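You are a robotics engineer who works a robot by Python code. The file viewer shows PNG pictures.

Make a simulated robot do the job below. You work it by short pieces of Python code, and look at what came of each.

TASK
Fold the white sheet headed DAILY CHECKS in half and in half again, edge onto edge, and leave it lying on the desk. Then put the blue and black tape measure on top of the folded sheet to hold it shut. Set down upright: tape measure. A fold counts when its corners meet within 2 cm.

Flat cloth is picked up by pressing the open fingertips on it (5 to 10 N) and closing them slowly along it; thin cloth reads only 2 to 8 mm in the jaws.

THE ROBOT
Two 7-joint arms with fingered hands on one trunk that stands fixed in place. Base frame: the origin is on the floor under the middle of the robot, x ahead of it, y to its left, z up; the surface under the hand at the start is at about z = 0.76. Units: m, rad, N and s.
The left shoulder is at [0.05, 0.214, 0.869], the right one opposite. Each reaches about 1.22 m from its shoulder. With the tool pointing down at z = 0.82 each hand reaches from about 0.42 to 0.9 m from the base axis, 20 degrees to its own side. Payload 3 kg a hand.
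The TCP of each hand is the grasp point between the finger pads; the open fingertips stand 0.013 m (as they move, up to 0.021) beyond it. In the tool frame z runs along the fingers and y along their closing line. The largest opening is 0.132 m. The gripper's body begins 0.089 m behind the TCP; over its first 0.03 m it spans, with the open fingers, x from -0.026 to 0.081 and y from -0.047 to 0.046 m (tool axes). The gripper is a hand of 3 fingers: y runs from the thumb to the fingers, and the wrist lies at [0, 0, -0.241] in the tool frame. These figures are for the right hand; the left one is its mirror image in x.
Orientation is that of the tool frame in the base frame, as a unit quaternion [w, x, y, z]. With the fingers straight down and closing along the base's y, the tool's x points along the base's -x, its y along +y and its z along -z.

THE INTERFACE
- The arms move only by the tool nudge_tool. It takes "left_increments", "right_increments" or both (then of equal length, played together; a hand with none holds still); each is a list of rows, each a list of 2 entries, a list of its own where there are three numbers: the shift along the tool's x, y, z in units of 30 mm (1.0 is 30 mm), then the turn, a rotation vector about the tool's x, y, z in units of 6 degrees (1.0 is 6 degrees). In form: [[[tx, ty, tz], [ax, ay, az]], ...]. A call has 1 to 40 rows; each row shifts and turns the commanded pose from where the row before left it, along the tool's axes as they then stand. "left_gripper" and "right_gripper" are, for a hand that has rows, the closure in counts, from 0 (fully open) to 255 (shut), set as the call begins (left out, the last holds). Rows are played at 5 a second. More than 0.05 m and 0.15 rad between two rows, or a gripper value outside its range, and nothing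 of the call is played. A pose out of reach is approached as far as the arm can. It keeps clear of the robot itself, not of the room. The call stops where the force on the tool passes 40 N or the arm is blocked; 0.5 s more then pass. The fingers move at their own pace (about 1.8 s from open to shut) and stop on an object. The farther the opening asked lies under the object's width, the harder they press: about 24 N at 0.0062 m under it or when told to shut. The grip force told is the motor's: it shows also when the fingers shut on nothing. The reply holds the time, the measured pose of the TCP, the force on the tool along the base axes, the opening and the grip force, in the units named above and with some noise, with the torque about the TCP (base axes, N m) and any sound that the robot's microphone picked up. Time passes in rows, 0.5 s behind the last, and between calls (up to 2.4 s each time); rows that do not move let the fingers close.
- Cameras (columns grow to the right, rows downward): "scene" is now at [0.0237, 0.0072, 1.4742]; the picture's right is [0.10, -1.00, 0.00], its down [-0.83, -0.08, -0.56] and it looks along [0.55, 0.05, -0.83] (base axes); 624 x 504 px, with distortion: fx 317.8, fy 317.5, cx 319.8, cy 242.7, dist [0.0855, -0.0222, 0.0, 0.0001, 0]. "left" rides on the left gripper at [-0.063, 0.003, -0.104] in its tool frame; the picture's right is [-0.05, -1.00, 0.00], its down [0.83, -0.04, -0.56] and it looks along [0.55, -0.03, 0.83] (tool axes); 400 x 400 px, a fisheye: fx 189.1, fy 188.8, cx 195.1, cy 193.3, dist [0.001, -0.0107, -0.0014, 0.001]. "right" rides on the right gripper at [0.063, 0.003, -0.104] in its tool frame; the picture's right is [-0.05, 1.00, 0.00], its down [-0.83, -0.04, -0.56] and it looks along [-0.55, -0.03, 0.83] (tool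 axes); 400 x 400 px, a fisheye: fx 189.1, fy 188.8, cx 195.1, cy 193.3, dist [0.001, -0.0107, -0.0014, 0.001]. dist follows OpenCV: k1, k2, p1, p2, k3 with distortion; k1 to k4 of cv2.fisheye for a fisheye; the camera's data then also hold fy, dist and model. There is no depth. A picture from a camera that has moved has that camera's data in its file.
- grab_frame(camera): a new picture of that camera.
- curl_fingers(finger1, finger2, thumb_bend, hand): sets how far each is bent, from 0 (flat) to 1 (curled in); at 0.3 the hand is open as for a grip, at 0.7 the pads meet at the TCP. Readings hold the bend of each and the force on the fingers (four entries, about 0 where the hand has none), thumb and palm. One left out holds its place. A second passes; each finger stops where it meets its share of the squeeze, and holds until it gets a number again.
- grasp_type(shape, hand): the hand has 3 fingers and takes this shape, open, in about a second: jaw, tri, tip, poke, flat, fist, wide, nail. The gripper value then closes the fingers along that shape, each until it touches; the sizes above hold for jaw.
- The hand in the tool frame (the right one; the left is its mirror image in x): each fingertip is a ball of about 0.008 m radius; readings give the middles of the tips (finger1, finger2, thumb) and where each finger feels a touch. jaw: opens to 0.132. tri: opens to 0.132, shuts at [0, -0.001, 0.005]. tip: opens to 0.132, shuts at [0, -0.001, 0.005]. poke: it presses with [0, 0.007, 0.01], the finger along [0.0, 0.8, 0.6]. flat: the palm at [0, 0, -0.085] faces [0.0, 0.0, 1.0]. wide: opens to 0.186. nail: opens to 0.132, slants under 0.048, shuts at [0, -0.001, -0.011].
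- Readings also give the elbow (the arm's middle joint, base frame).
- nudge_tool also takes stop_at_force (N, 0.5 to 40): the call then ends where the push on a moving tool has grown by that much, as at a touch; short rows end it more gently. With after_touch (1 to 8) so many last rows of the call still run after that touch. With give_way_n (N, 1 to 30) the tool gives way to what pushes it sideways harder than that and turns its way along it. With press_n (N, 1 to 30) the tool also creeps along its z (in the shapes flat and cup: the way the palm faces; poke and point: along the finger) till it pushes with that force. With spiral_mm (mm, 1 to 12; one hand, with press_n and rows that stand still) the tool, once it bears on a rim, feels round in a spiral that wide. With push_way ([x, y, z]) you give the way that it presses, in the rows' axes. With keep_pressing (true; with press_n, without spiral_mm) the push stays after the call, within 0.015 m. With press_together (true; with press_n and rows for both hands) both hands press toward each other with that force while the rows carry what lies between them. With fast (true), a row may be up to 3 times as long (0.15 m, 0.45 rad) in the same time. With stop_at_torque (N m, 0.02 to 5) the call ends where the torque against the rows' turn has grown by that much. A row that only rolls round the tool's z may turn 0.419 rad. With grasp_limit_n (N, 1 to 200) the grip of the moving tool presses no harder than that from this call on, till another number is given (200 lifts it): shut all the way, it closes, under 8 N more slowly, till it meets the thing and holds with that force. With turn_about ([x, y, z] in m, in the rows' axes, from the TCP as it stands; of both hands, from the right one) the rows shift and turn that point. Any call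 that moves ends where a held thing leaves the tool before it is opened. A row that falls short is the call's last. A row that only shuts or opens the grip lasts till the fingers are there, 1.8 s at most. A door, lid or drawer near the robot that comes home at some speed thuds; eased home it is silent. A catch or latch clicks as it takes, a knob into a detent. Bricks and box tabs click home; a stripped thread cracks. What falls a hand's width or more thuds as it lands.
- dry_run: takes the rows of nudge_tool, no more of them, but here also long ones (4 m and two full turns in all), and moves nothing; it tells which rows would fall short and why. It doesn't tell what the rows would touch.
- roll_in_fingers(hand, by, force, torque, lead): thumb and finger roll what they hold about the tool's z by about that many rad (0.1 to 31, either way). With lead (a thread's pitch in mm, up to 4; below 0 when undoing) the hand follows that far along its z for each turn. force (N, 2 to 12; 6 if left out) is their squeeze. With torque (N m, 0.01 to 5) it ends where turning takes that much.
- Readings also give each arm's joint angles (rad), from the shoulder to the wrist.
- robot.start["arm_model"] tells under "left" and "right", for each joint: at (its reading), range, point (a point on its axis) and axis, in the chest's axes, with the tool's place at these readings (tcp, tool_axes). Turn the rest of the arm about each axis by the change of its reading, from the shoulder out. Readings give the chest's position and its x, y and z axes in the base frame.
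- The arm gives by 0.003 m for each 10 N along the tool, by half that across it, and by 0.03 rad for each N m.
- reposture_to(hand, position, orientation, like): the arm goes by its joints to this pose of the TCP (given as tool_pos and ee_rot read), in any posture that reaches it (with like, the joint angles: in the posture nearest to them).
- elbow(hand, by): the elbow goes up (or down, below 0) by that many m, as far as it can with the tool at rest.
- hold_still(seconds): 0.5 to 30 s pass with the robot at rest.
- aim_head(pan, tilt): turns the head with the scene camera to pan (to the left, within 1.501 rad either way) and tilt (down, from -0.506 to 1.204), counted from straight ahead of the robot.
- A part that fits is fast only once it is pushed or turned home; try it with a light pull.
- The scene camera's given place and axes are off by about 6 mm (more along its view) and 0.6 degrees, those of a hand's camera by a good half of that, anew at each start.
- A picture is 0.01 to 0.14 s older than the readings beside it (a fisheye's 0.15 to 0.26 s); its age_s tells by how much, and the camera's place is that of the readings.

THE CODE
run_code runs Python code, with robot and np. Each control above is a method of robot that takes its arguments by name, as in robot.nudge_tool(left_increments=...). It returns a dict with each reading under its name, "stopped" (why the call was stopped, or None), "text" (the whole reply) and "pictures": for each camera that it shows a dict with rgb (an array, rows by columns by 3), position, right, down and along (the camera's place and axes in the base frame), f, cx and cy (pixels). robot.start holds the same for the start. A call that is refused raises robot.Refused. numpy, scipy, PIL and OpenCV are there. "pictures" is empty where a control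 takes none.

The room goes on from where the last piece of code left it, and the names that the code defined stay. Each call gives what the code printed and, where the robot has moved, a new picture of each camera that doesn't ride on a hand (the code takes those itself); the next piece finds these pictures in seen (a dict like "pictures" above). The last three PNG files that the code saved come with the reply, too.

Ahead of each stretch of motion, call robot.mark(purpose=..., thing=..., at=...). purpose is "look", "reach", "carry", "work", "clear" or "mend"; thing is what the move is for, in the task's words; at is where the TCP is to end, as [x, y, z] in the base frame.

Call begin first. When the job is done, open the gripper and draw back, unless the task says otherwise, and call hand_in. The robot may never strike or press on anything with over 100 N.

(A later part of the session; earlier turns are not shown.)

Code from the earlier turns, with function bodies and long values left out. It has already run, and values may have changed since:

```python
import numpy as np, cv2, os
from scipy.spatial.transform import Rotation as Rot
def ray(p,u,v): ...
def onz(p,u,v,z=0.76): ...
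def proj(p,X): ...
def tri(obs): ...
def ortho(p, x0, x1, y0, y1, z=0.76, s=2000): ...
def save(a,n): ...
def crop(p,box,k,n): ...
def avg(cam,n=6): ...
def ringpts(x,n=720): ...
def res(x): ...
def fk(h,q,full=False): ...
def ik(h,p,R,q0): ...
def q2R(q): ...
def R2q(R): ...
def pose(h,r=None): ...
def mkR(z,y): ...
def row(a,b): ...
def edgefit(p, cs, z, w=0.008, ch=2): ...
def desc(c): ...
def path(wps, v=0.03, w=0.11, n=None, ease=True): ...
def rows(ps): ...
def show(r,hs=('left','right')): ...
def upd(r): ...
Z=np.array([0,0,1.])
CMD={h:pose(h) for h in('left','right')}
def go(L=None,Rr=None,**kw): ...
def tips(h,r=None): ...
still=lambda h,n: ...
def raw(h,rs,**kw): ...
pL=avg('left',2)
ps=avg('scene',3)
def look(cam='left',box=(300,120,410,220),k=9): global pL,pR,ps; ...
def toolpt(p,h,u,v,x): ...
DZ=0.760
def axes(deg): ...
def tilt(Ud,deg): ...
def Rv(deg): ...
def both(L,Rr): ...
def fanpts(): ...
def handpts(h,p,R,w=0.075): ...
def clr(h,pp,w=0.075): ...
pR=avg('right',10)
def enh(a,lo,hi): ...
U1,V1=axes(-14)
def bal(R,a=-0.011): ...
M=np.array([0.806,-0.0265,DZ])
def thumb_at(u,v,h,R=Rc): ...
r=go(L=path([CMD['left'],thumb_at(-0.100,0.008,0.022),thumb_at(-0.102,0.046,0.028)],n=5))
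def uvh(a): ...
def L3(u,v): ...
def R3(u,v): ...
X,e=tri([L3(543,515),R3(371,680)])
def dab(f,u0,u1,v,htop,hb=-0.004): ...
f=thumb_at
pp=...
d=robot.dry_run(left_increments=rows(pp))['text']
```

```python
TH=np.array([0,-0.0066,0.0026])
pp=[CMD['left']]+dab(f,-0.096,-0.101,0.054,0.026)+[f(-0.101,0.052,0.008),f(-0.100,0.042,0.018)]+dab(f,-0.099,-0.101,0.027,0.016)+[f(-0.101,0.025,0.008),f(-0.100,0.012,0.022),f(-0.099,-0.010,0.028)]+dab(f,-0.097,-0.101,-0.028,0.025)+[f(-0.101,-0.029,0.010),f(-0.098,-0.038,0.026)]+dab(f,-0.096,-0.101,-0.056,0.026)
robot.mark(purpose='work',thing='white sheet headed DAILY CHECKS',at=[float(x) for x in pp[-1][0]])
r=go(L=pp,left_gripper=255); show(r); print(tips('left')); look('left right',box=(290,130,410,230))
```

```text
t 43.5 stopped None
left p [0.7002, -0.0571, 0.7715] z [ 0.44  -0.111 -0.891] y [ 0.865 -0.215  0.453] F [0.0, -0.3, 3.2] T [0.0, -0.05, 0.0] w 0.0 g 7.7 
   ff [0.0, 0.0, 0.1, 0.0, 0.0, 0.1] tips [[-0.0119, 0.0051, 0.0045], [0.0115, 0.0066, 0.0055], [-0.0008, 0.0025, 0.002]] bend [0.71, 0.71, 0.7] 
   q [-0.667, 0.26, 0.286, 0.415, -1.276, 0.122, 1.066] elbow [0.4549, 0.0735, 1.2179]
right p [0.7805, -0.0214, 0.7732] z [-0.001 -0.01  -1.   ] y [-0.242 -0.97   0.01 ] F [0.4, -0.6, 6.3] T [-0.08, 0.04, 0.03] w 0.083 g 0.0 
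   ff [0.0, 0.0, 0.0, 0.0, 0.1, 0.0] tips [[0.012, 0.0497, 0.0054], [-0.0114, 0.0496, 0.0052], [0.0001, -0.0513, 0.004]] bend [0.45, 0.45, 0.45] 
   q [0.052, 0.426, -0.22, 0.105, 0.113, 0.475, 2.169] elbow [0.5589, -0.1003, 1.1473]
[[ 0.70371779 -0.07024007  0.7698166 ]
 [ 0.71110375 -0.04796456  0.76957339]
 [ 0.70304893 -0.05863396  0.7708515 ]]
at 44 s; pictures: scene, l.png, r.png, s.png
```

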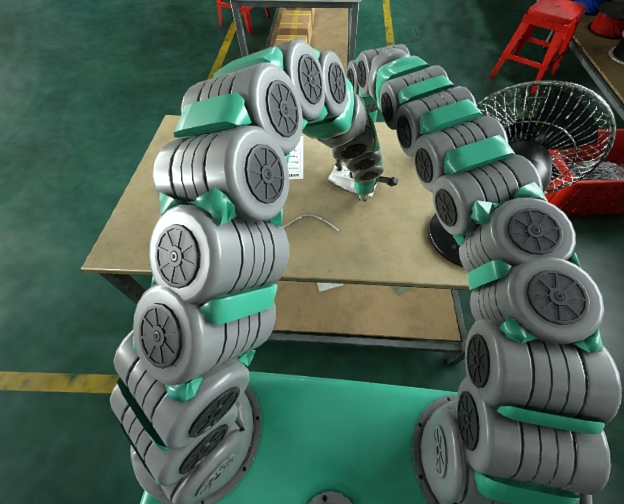

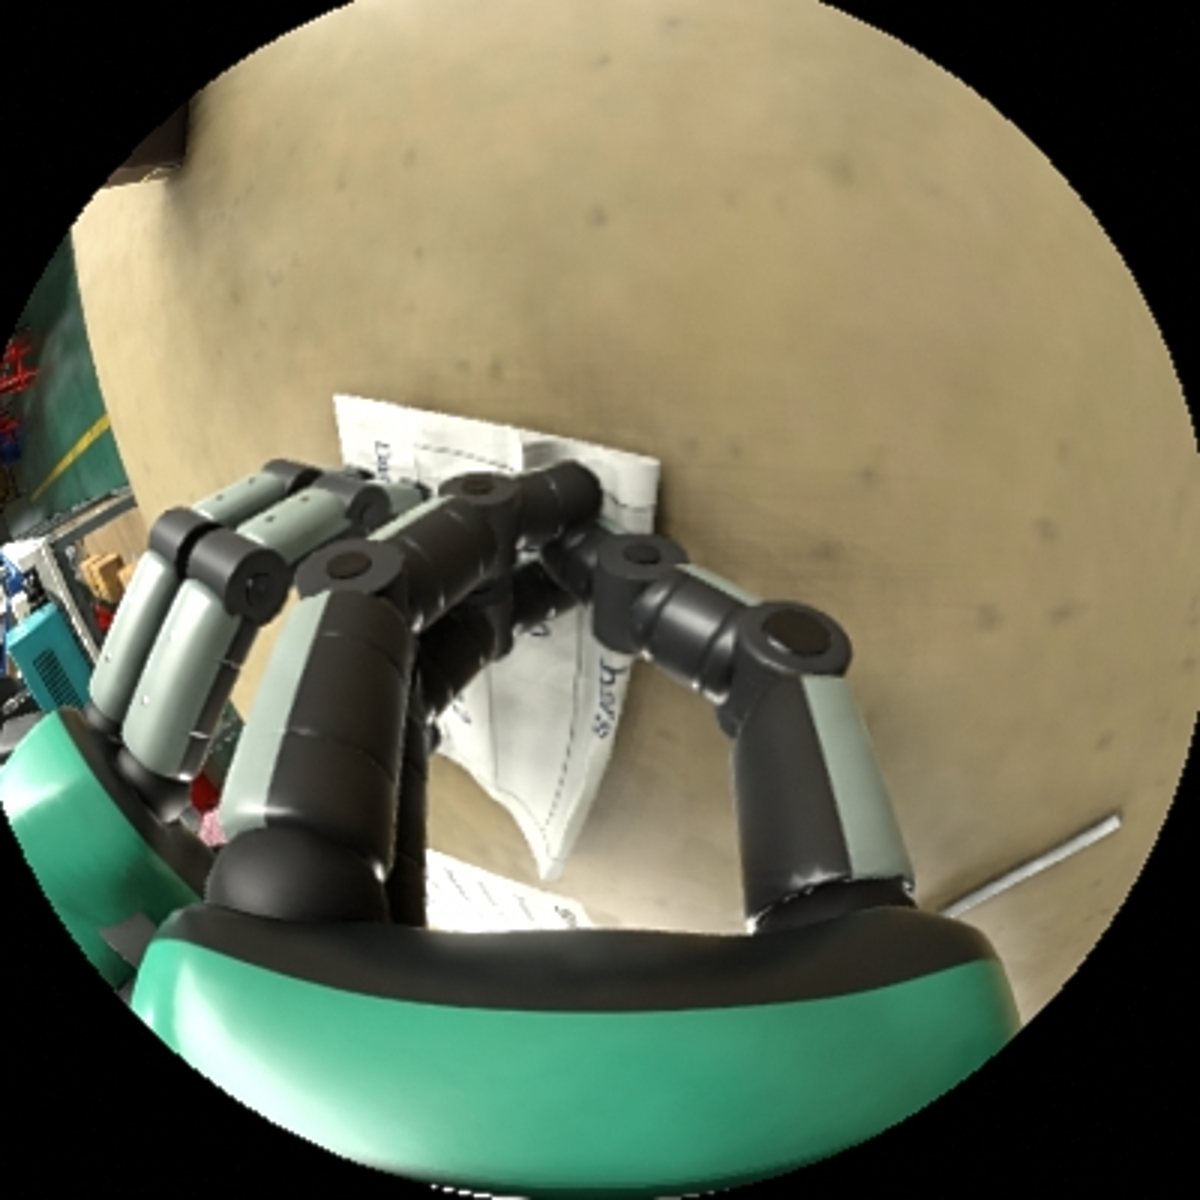

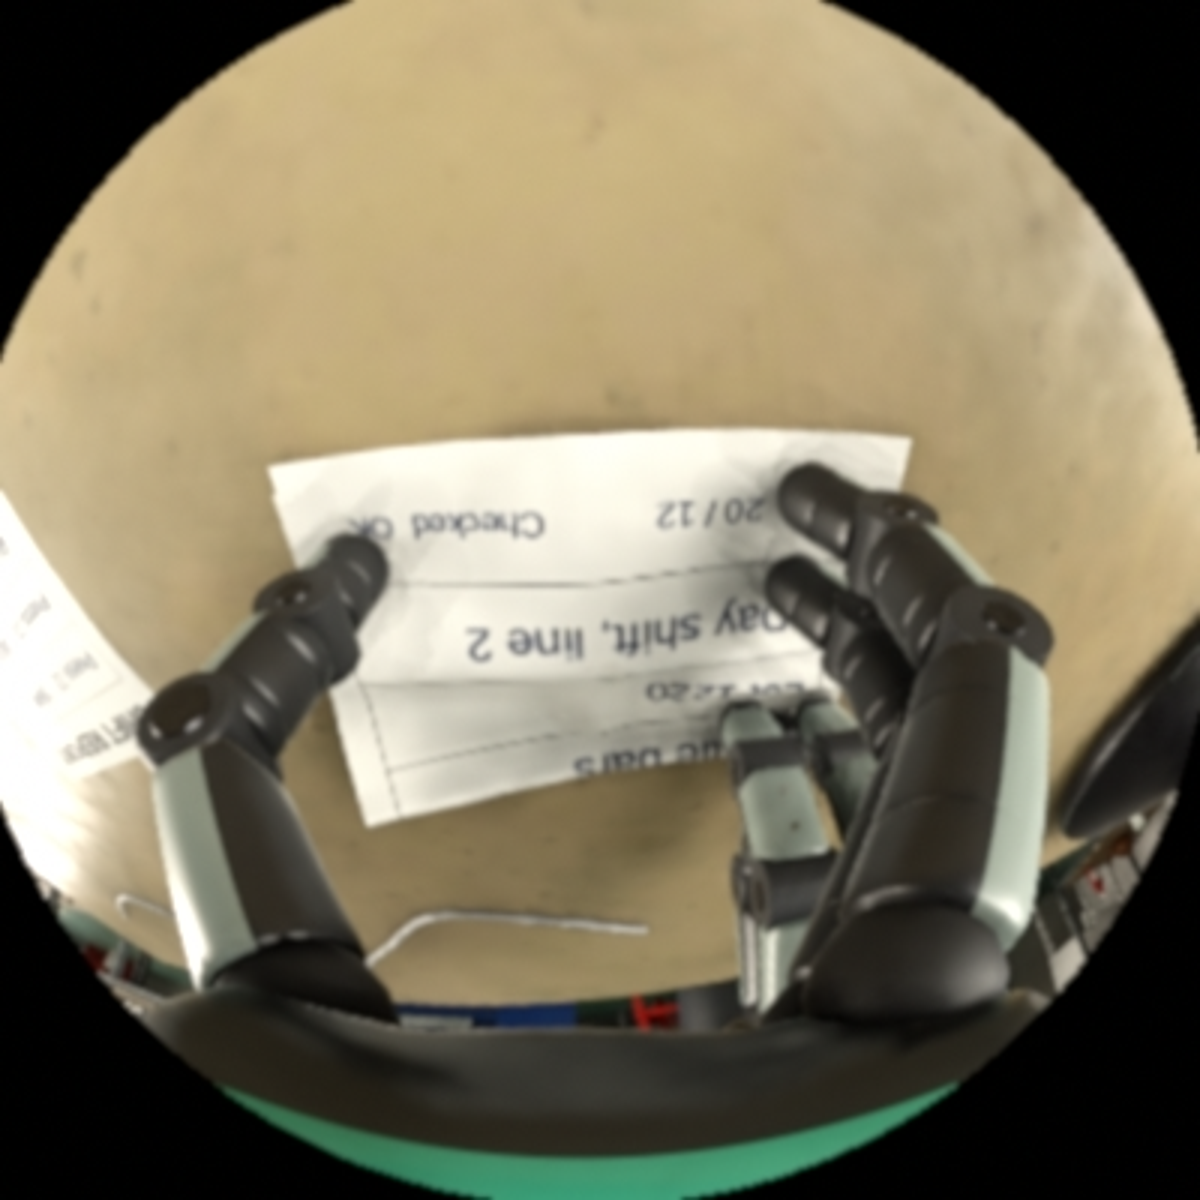

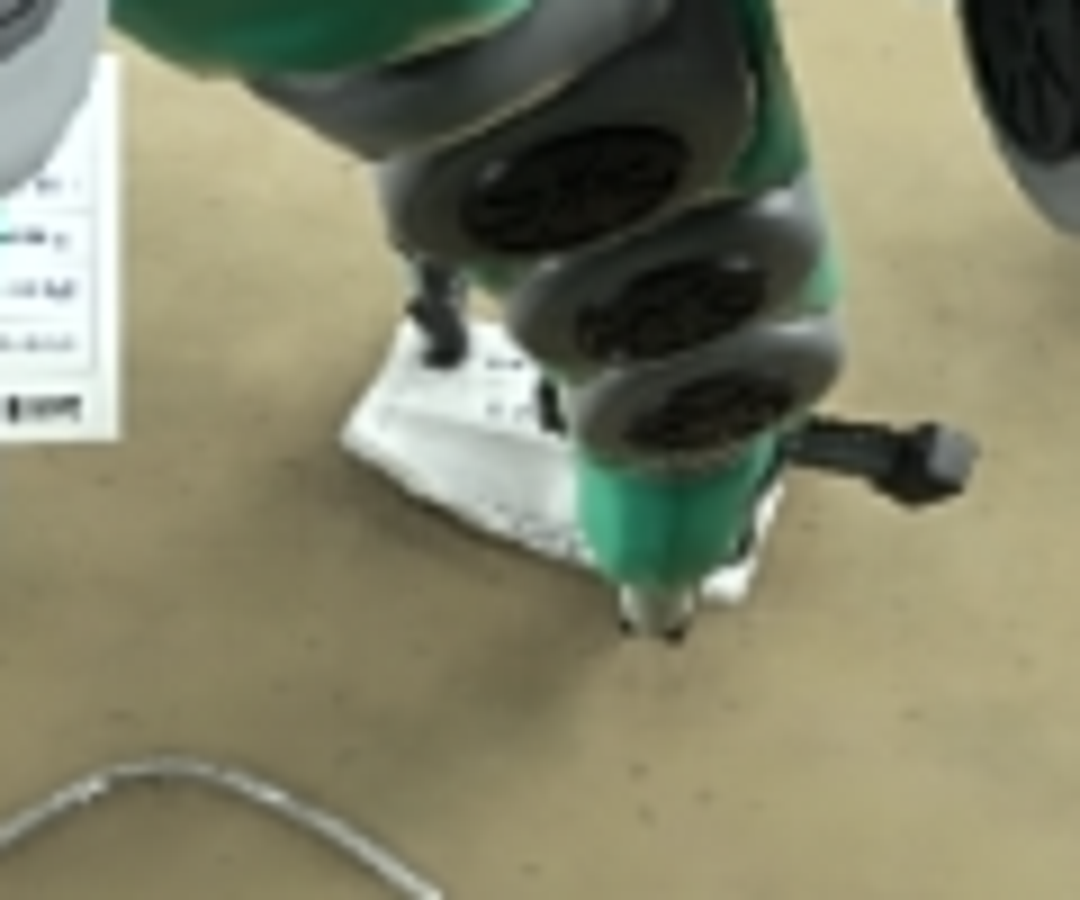

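```python
p0,R0=pose('right'); CMD['right']=(p0,R0)
robot.mark(purpose='work',thing='white sheet headed DAILY CHECKS',at=[float(x) for x in p0+Z*0.04])
r=go(Rr=path([CMD['right'],(p0+Z*0.042,R0)],n=5)); show(r); look('left right',box=(290,130,410,230))
```

```text
t 44.9 stopped None
left p [0.7004, -0.0572, 0.7714] z [ 0.441 -0.109 -0.891] y [ 0.865 -0.215  0.454] F [1.1, 0.2, 4.2] T [-0.03, -0.05, 0.02] w 0.0 g 7.9 
   ff [0.0, 0.1, 0.0, 0.0, 0.1, 0.1] tips [[-0.0119, 0.0051, 0.0045], [0.0118, 0.0069, 0.0051], [-0.0008, 0.0025, 0.002]] bend [0.71, 0.71, 0.7] 
   q [-0.667, 0.26, 0.286, 0.415, -1.278, 0.12, 1.07] elbow [0.4549, 0.0735, 1.2179]
right p [0.7812, -0.0227, 0.814] z [ 0.001 -0.008 -1.   ] y [-0.244 -0.97   0.008] F [-0.1, 0.9, 0.3] T [-0.03, 0.02, 0.0] w 0.0837 g 0.0 
   ff [0.0, 0.0, 0.0, 0.0, 0.1, 0.1] tips [[0.012, 0.0497, 0.0054], [-0.0114, 0.0496, 0.0052], [0.0003, -0.0509, 0.0044]] bend [0.45, 0.45, 0.45] 
   q [0.044, 0.41, -0.209, 0.099, 0.127, 0.497, 2.161] elbow [0.5526, -0.0994, 1.1748]
at 45 s; pictures: scene, l.png, r.png, s.png
```

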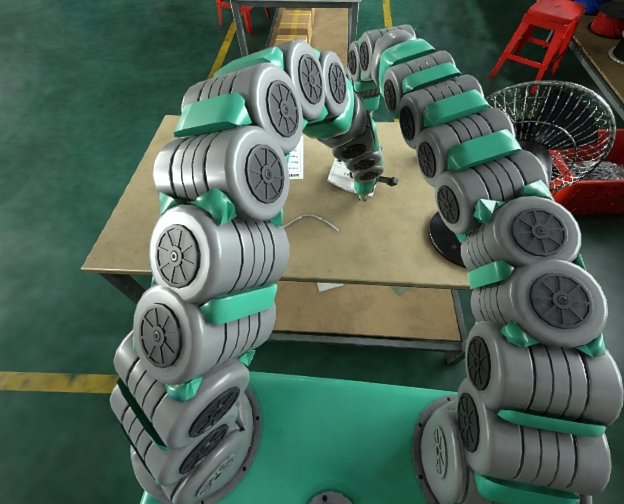

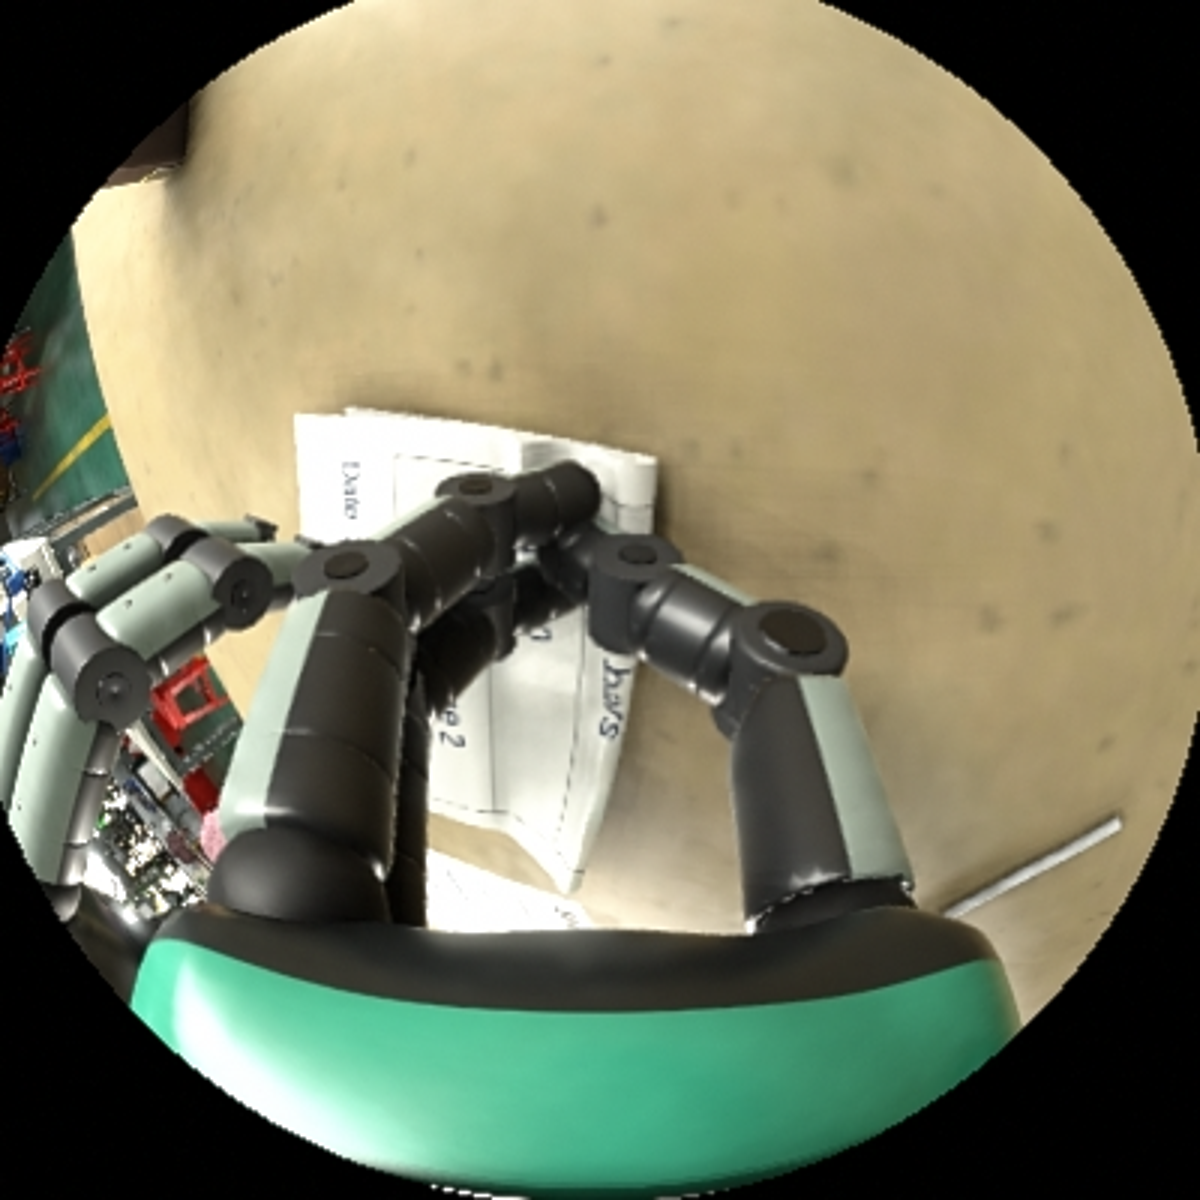

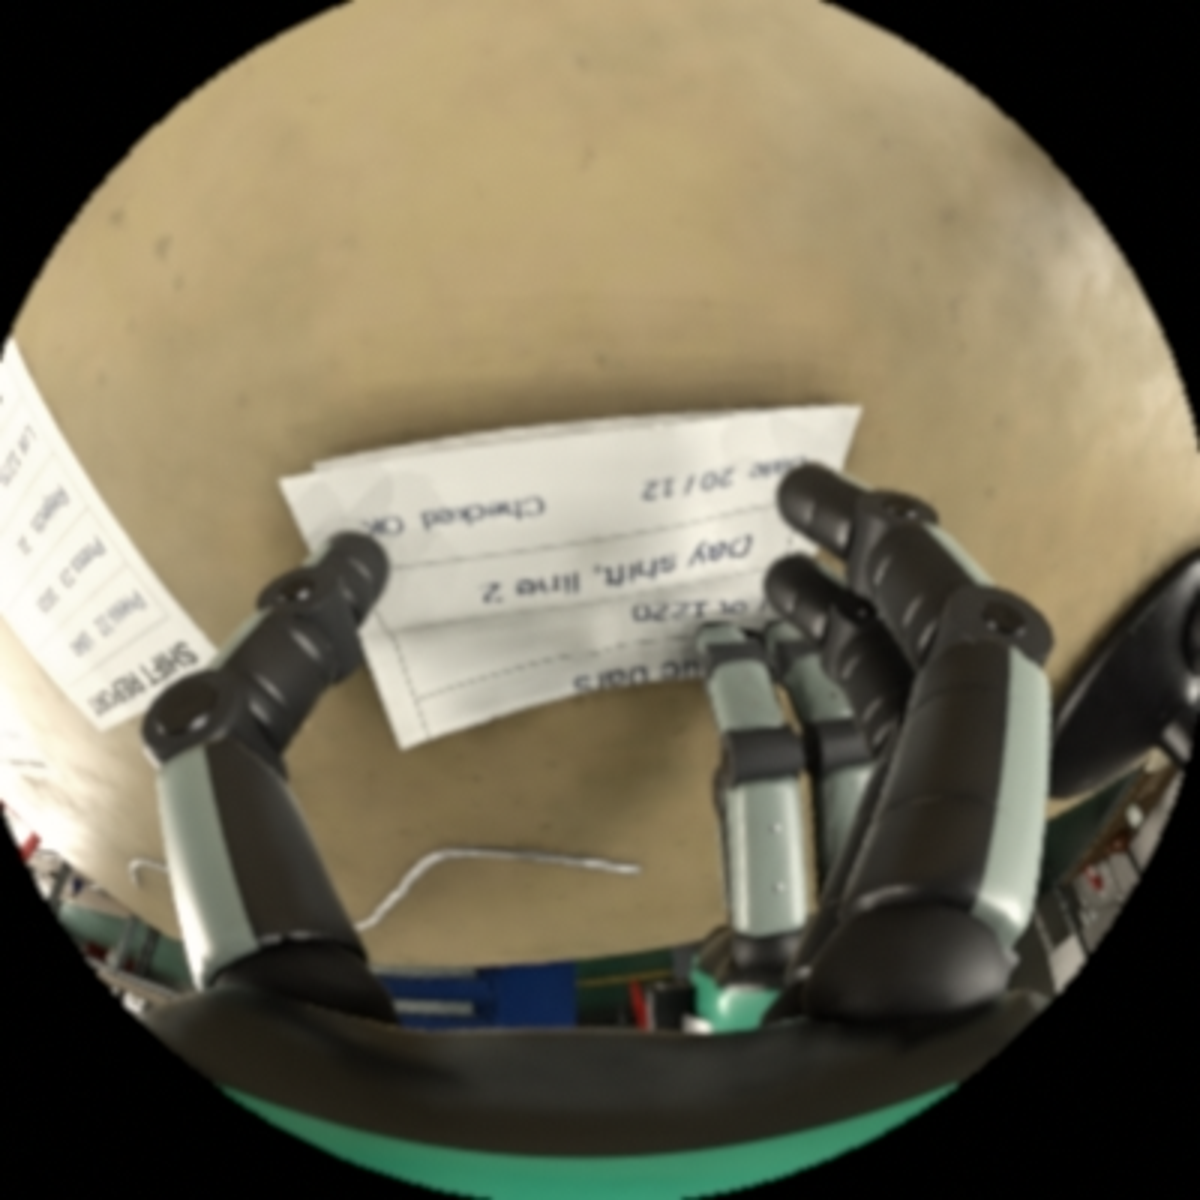

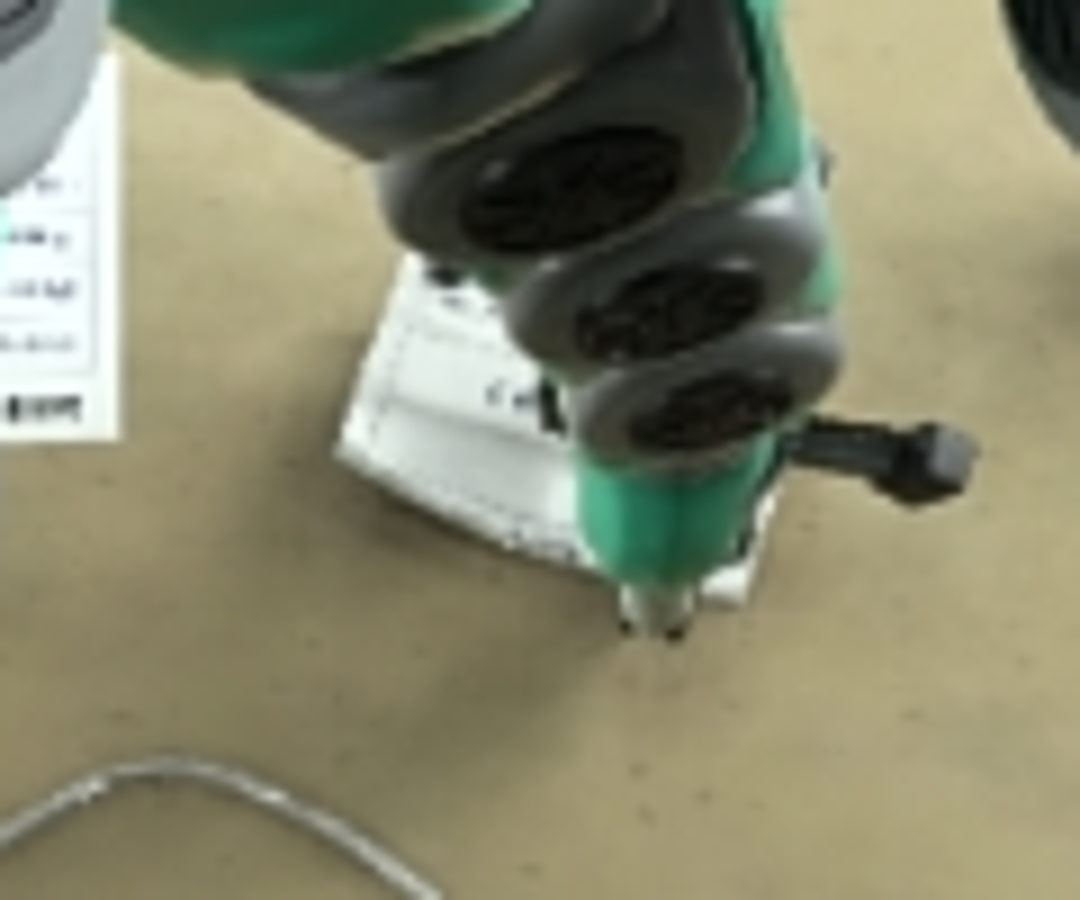

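```python
p0,R0=CMD['left']
Lp=path([CMD['left'],(p0+Z*0.035-U1*0.008,R0),(np.array([0.685,0.04,0.86]),tilt(axes(5)[0],24)),(np.array([0.72,0.15,0.88]),Rot.from_rotvec([0,-0.2,0]).as_matrix()@Rv(55)),(np.array([0.745,0.20,0.87]),Rv(90))],v=0.035,w=0.13)
d=robot.dry_run(left_increments=rows(Lp))['text']; print(len(Lp),d)
if d.startswith('every'):
    robot.mark(purpose='clear',thing='white sheet headed DAILY CHECKS',at=[0.745,0.20,0.87])
    r=go(L=Lp,left_gripper=150); show(r); look('left right',box=(290,130,410,230))
```

```text
20 every row is in reach
left fingertips at the last pose, as now bent (base frame): [[0.758, 0.205, 0.865], [0.734, 0.206, 0.864], [0.746, 0.203, 0.867]]
t 49.2 stopped None
left p [0.7445, 0.1986, 0.8681] z [-0.004  0.002 -1.   ] y [0.    1.    0.002] F [0.4, 0.4, -0.6] T [0.03, -0.01, 0.01] w 0.0549 g 0.1 
   ff [0.1, 0.0, 0.0, 0.1, 0.0, 0.0] tips [[-0.0119, 0.0354, 0.005], [0.0125, 0.0347, 0.0052], [0.0, -0.0369, 0.0037]] bend [0.53, 0.53, 0.53] 
   q [-0.801, 0.349, 0.501, 0.068, -0.438, 0.534, 1.422] elbow [0.5064, 0.1613, 1.2057]
right p [0.7811, -0.0228, 0.8139] z [-0.001 -0.01  -1.   ] y [-0.244 -0.97   0.01 ] F [-0.3, -0.7, -0.8] T [0.03, 0.04, 0.01] w 0.0837 g 0.1 
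   ff [0.0, 0.1, 0.0, 0.1, 0.0, 0.0] tips [[0.012, 0.0497, 0.0054], [-0.0114, 0.0496, 0.0052], [0.0003, -0.0509, 0.0044]] bend [0.45, 0.45, 0.45] 
   q [0.044, 0.41, -0.209, 0.099, 0.127, 0.497, 2.161] elbow [0.5526, -0.0994, 1.1748]
at 49 s; pictures: scene, l.png, r.png, s.png
```

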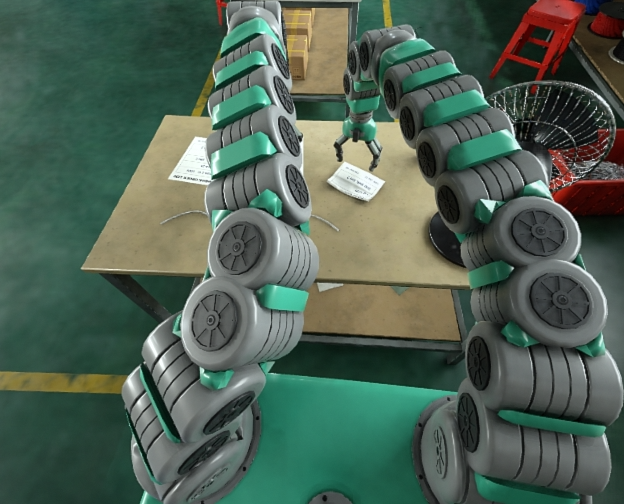

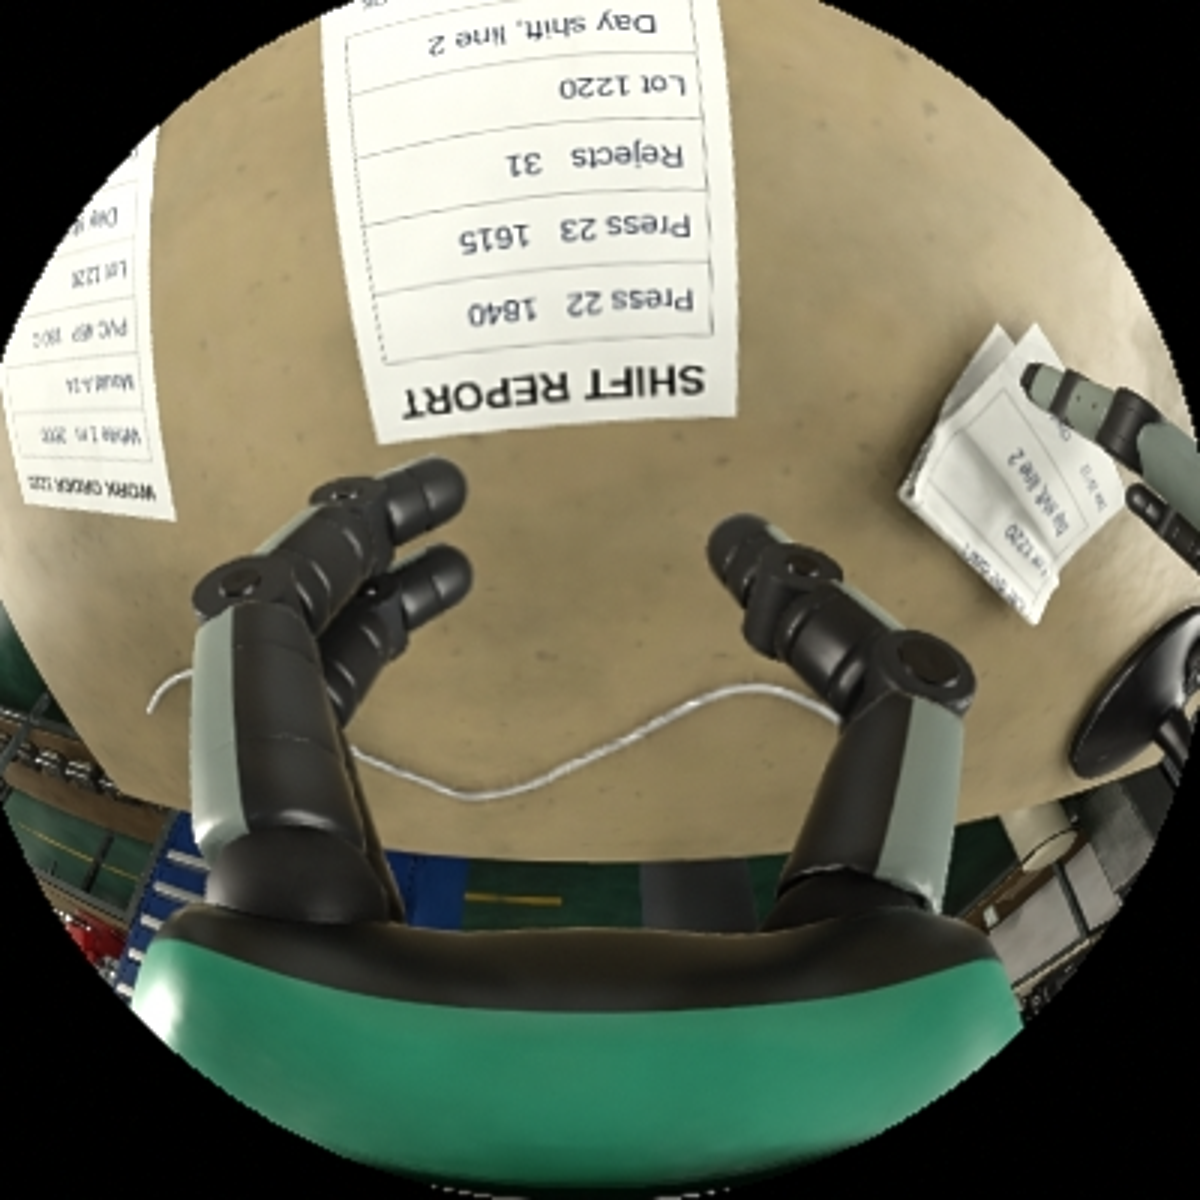

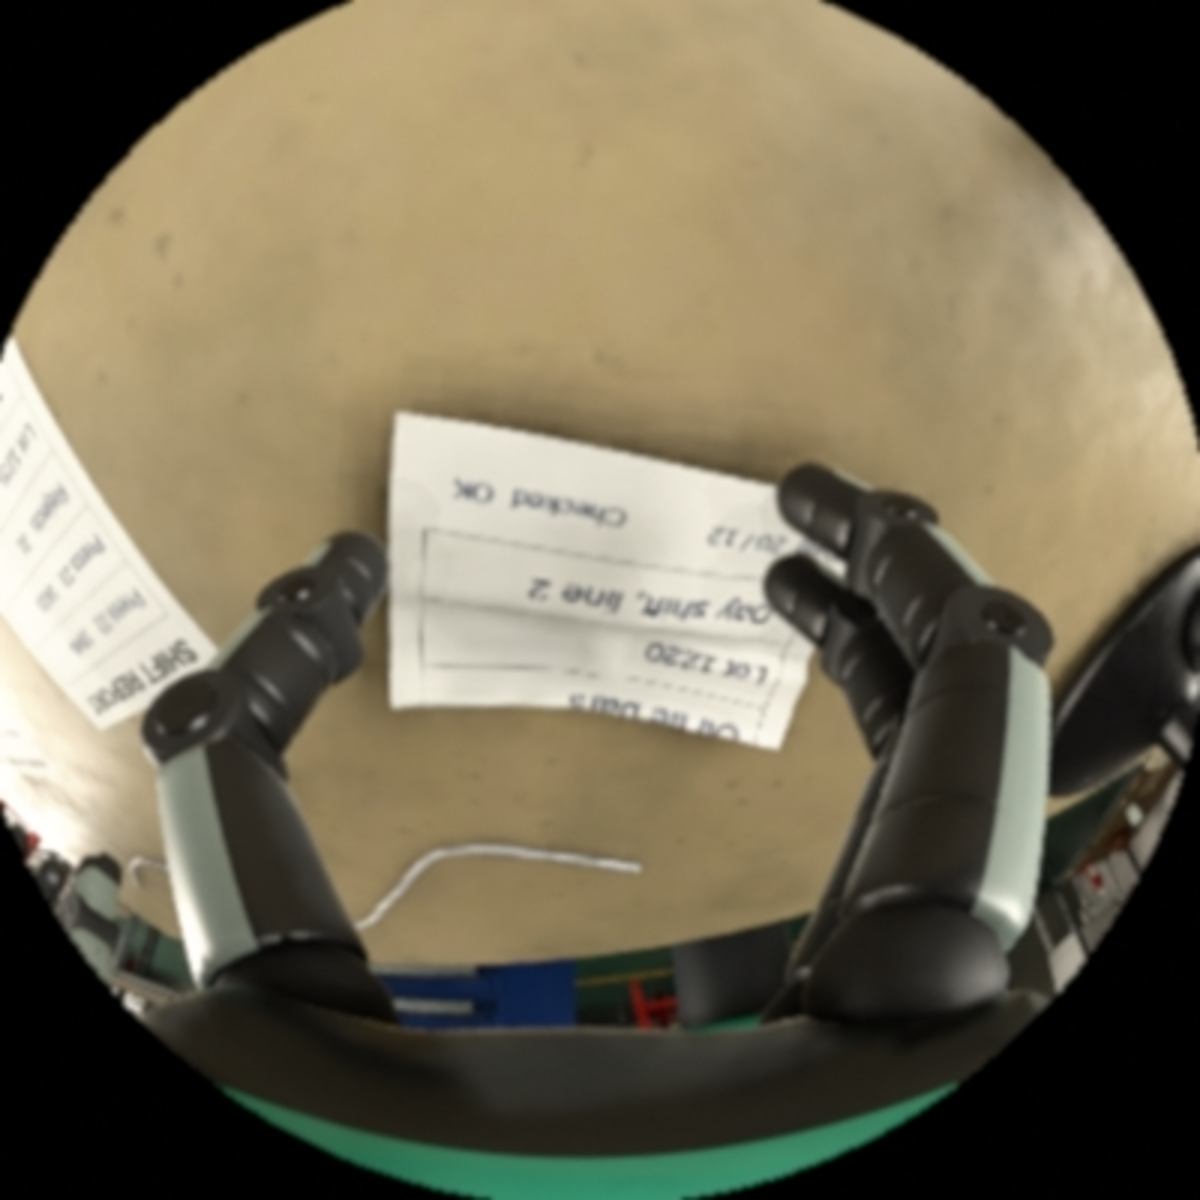

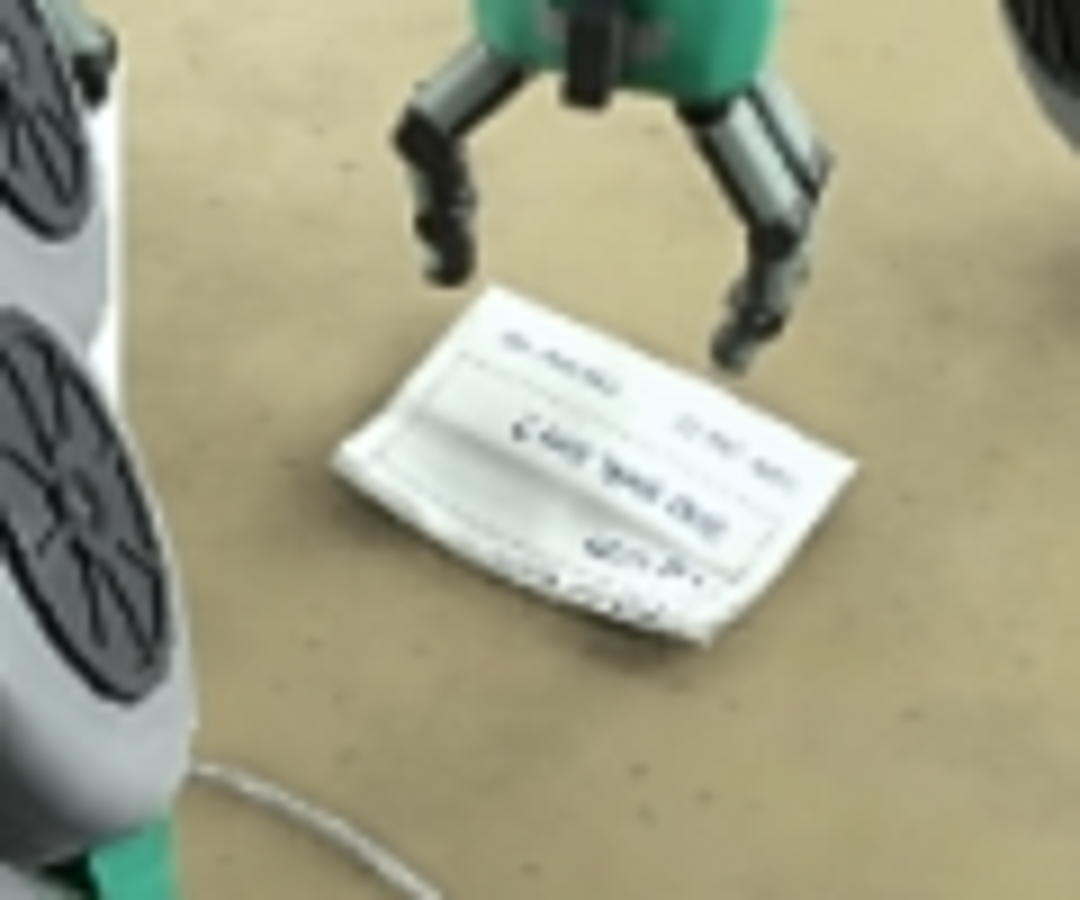

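```python
# correct the scene camera's aim from the flat sheet's corners as the left camera saw them
ref=np.array([[0.8962,0.0483],[0.879,-0.0971],[0.6734,-0.0716],[0.6908,0.0734]]); ref=np.c_[ref,np.full(4,0.76)]
cs=np.array([[0.8845,0.0363],[0.8714,-0.1099],[0.6643,-0.0854],[0.6801,0.0604]]); cs=np.c_[cs,np.full(4,0.76)]
o=np.array(ps['position']); nz=lambda a:a/np.linalg.norm(a,axis=-1,keepdims=True)
dm=nz(cs.mean(0)-o); dr=nz(ref.mean(0)+np.array([0,-0.001,0])-o); RS=Rot.from_rotvec(np.cross(dm,dr)); print(np.degrees(RS.magnitude()))
def fix(p):
    q=dict(p)
    for k in('right','down','along'): q[k]=RS.apply(np.array(p[k]))
    return q
def S9(u,v,box=(290,130),k=9): return (fix(ps),box[0]+u/k-.5,box[1]+v/k-.5)
K={}
for nm,obs in dict(TL=[L3(1035,322),R3(398,411),S9(492,285)],FL=[L3(900,495),R3(392,710),S9(332,460)],FR=[L3(1035,624),R3(780,750),S9(708,643)],TR=[L3(1125,508),S9(860,463)],s=[L3(966,548),R3(575,700),S9(500,558)]).items():
    X,e=tri(obs);K[nm]=X;print(nm,X.round(4),e)
print('BL',onz(*L3(997,323),0.761))
for a,b in(('FL','FR'),('TL','TR'),('TL','FL'),('TR','FR')): d=K[a]-K[b]; print(a,b,np.linalg.norm(d).round(4),np.degrees(np.arctan2(d[1],d[0])).round(1))
crop(pL,(280,90,400,220),9,'l.png')
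```

```text
0.7605660122756602
TL [0.8169 0.018  0.7753] [0.0003 0.0009 0.0008]
FL [0.7253 0.0675 0.7779] [0.004  0.0042 0.0028]
FR [ 0.6569 -0.0628  0.7757] [0.0044 0.0042 0.0019]
TR [ 0.7418 -0.1104  0.7704] [0.0028 0.0028]
s [0.6975 0.0077 0.7643] [0.0025 0.0028 0.0018]
BL [0.81053588 0.02765563 0.761     ]
FL FR 0.1472 62.3
TL TR 0.1489 59.7
TL FL 0.1042 -28.4
TR FR 0.0974 -29.3
at 49 s; pictures: l.png
```

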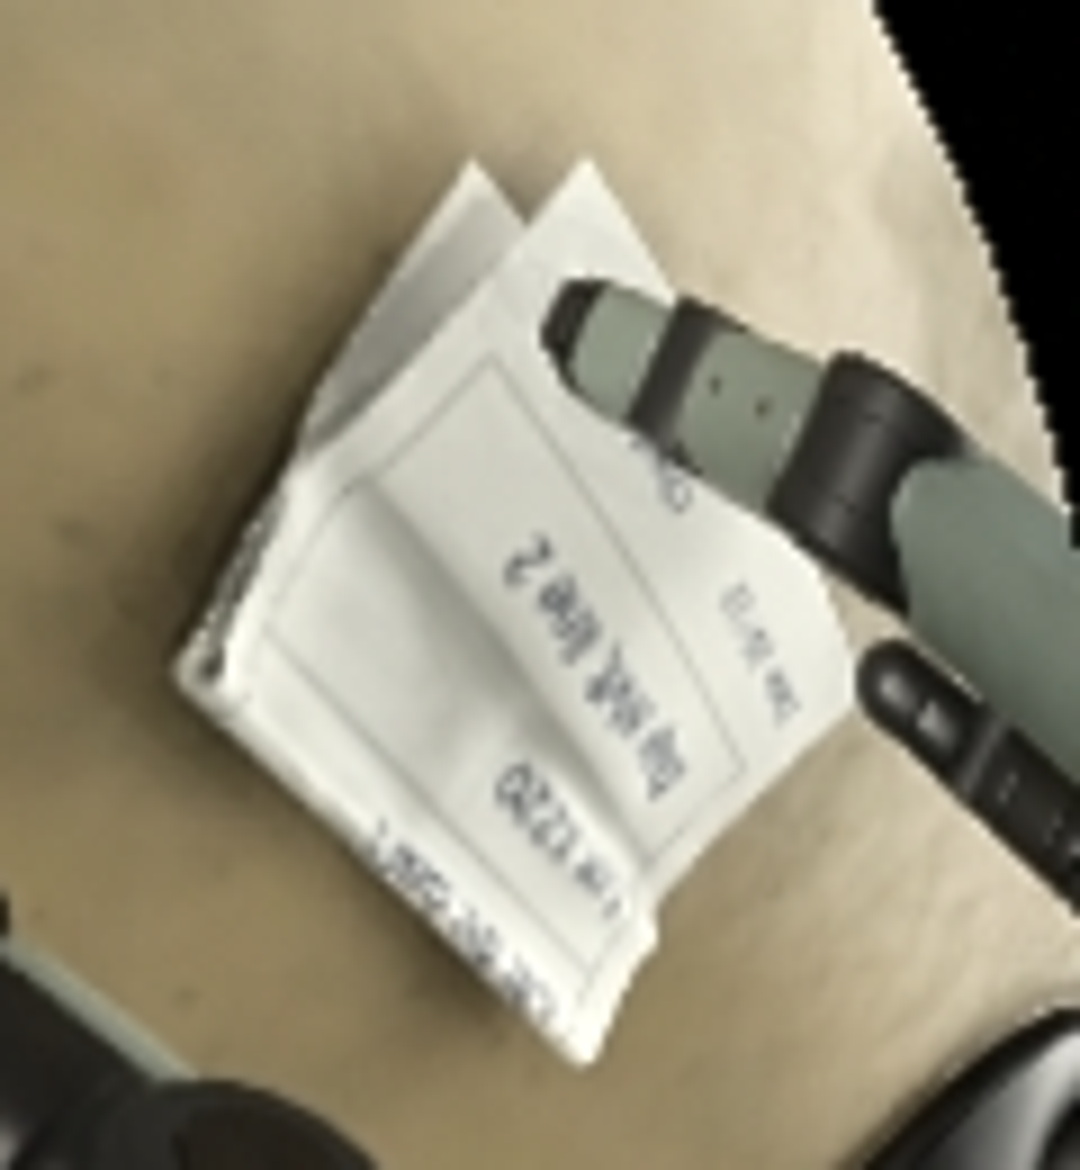

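```python
X,e=tri([L3(918,508),R3(392,710),S9(338,455)]);print('T left',X.round(4),e); K['FL']=X
X,e=tri([L3(1037,622),R3(780,750),S9(708,638)]);print('T right',X.round(4),e)
U2,V2=axes(-29)
F0=(K['FL']+K['FR'])/2; F0[2]=DZ; print(F0, [(np.round([(K[k]-F0)@U2,(K[k]-F0)@V2,K[k][2]-DZ],4)) for k in K])
def crease_pose(Ud,Vd,mid,half,lean,h):
    # right hand: thumb (left) and finger2 (right) level on a line along Vd, their middle at mid, tips h above the desk
    th=np.array([0,-half,0.004]); f2=np.array([-0.012,half-0.001,0.0052]); a=nz(f2-th); zt=np.array([0,0,1.]); zt=nz(zt-a*(zt@a))
    A=np.stack([a,zt,np.cross(a,zt)],1); l=np.radians(lean); zb=-Z*np.cos(l)+Ud*np.sin(l); B=np.stack([-Vd,zb,np.cross(-Vd,zb)],1)
    R=B@A.T; return (np.array([mid[0],mid[1],DZ+h+0.008])-R@((th+f2)/2),R)
tp=crease_pose(U2,V2,F0+U2*0.007,0.037,14,0.028)
Rp=path([CMD['right'],tp],v=0.025)
print(robot.dry_run(right_increments=rows(Rp))['text'])
robot.mark(purpose='work',thing='white sheet headed DAILY CHECKS',at=[float(x) for x in tp[0]-Z*0.028])
r=go(Rr=Rp,right_gripper=143); show(r,['right']); print(tips('right')); look('left right',box=(290,130,410,230)); crop(pL,(280,90,400,220),9,'l.png')
```

```text
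T left [0.7252 0.064  0.7825] [0.0031 0.0032 0.0035]
T right [ 0.6586 -0.0627  0.7765] [0.0048 0.0045 0.002 ]
[6.9108357e-01 5.9819769e-04 7.6000000e-01] [array([0.1016, 0.0762, 0.0153]), array([-0.0009,  0.072 ,  0.0225]), array([ 0.0009, -0.072 ,  0.0157]), array([ 0.0982, -0.0725,  0.0104]), array([0.0022, 0.0094, 0.0043])]
every row is in reach
right fingertips at the last pose, as now bent (base frame): [[0.696, -0.056, 0.801], [0.674, -0.048, 0.795], [0.72, 0.043, 0.793]]
t 50.8 stopped None
right p [0.7021, -0.0044, 0.7989] z [ 0.198 -0.136 -0.971] y [-0.347 -0.936  0.06 ] F [-0.6, -0.3, 0.4] T [0.0, 0.03, 0.02] w 0.0573 g 0.1 
   ff [0.0, 0.0, 0.0, 0.0, 0.0, 0.1] tips [[0.0122, 0.0374, 0.0049], [-0.0123, 0.0356, 0.0053], [0.0001, -0.0369, 0.0038]] bend [0.53, 0.53, 0.53] 
   q [-0.059, 0.284, -0.311, 0.302, 0.216, 0.297, 2.361] elbow [0.4523, -0.0165, 1.2283]
[[ 0.70126766 -0.04403353  0.79921689]
 [ 0.67951291 -0.03443541  0.79303169]
 [ 0.7157551   0.02958617  0.79302306]]
at 51 s; pictures: scene, r.png, s.png, l.png
```

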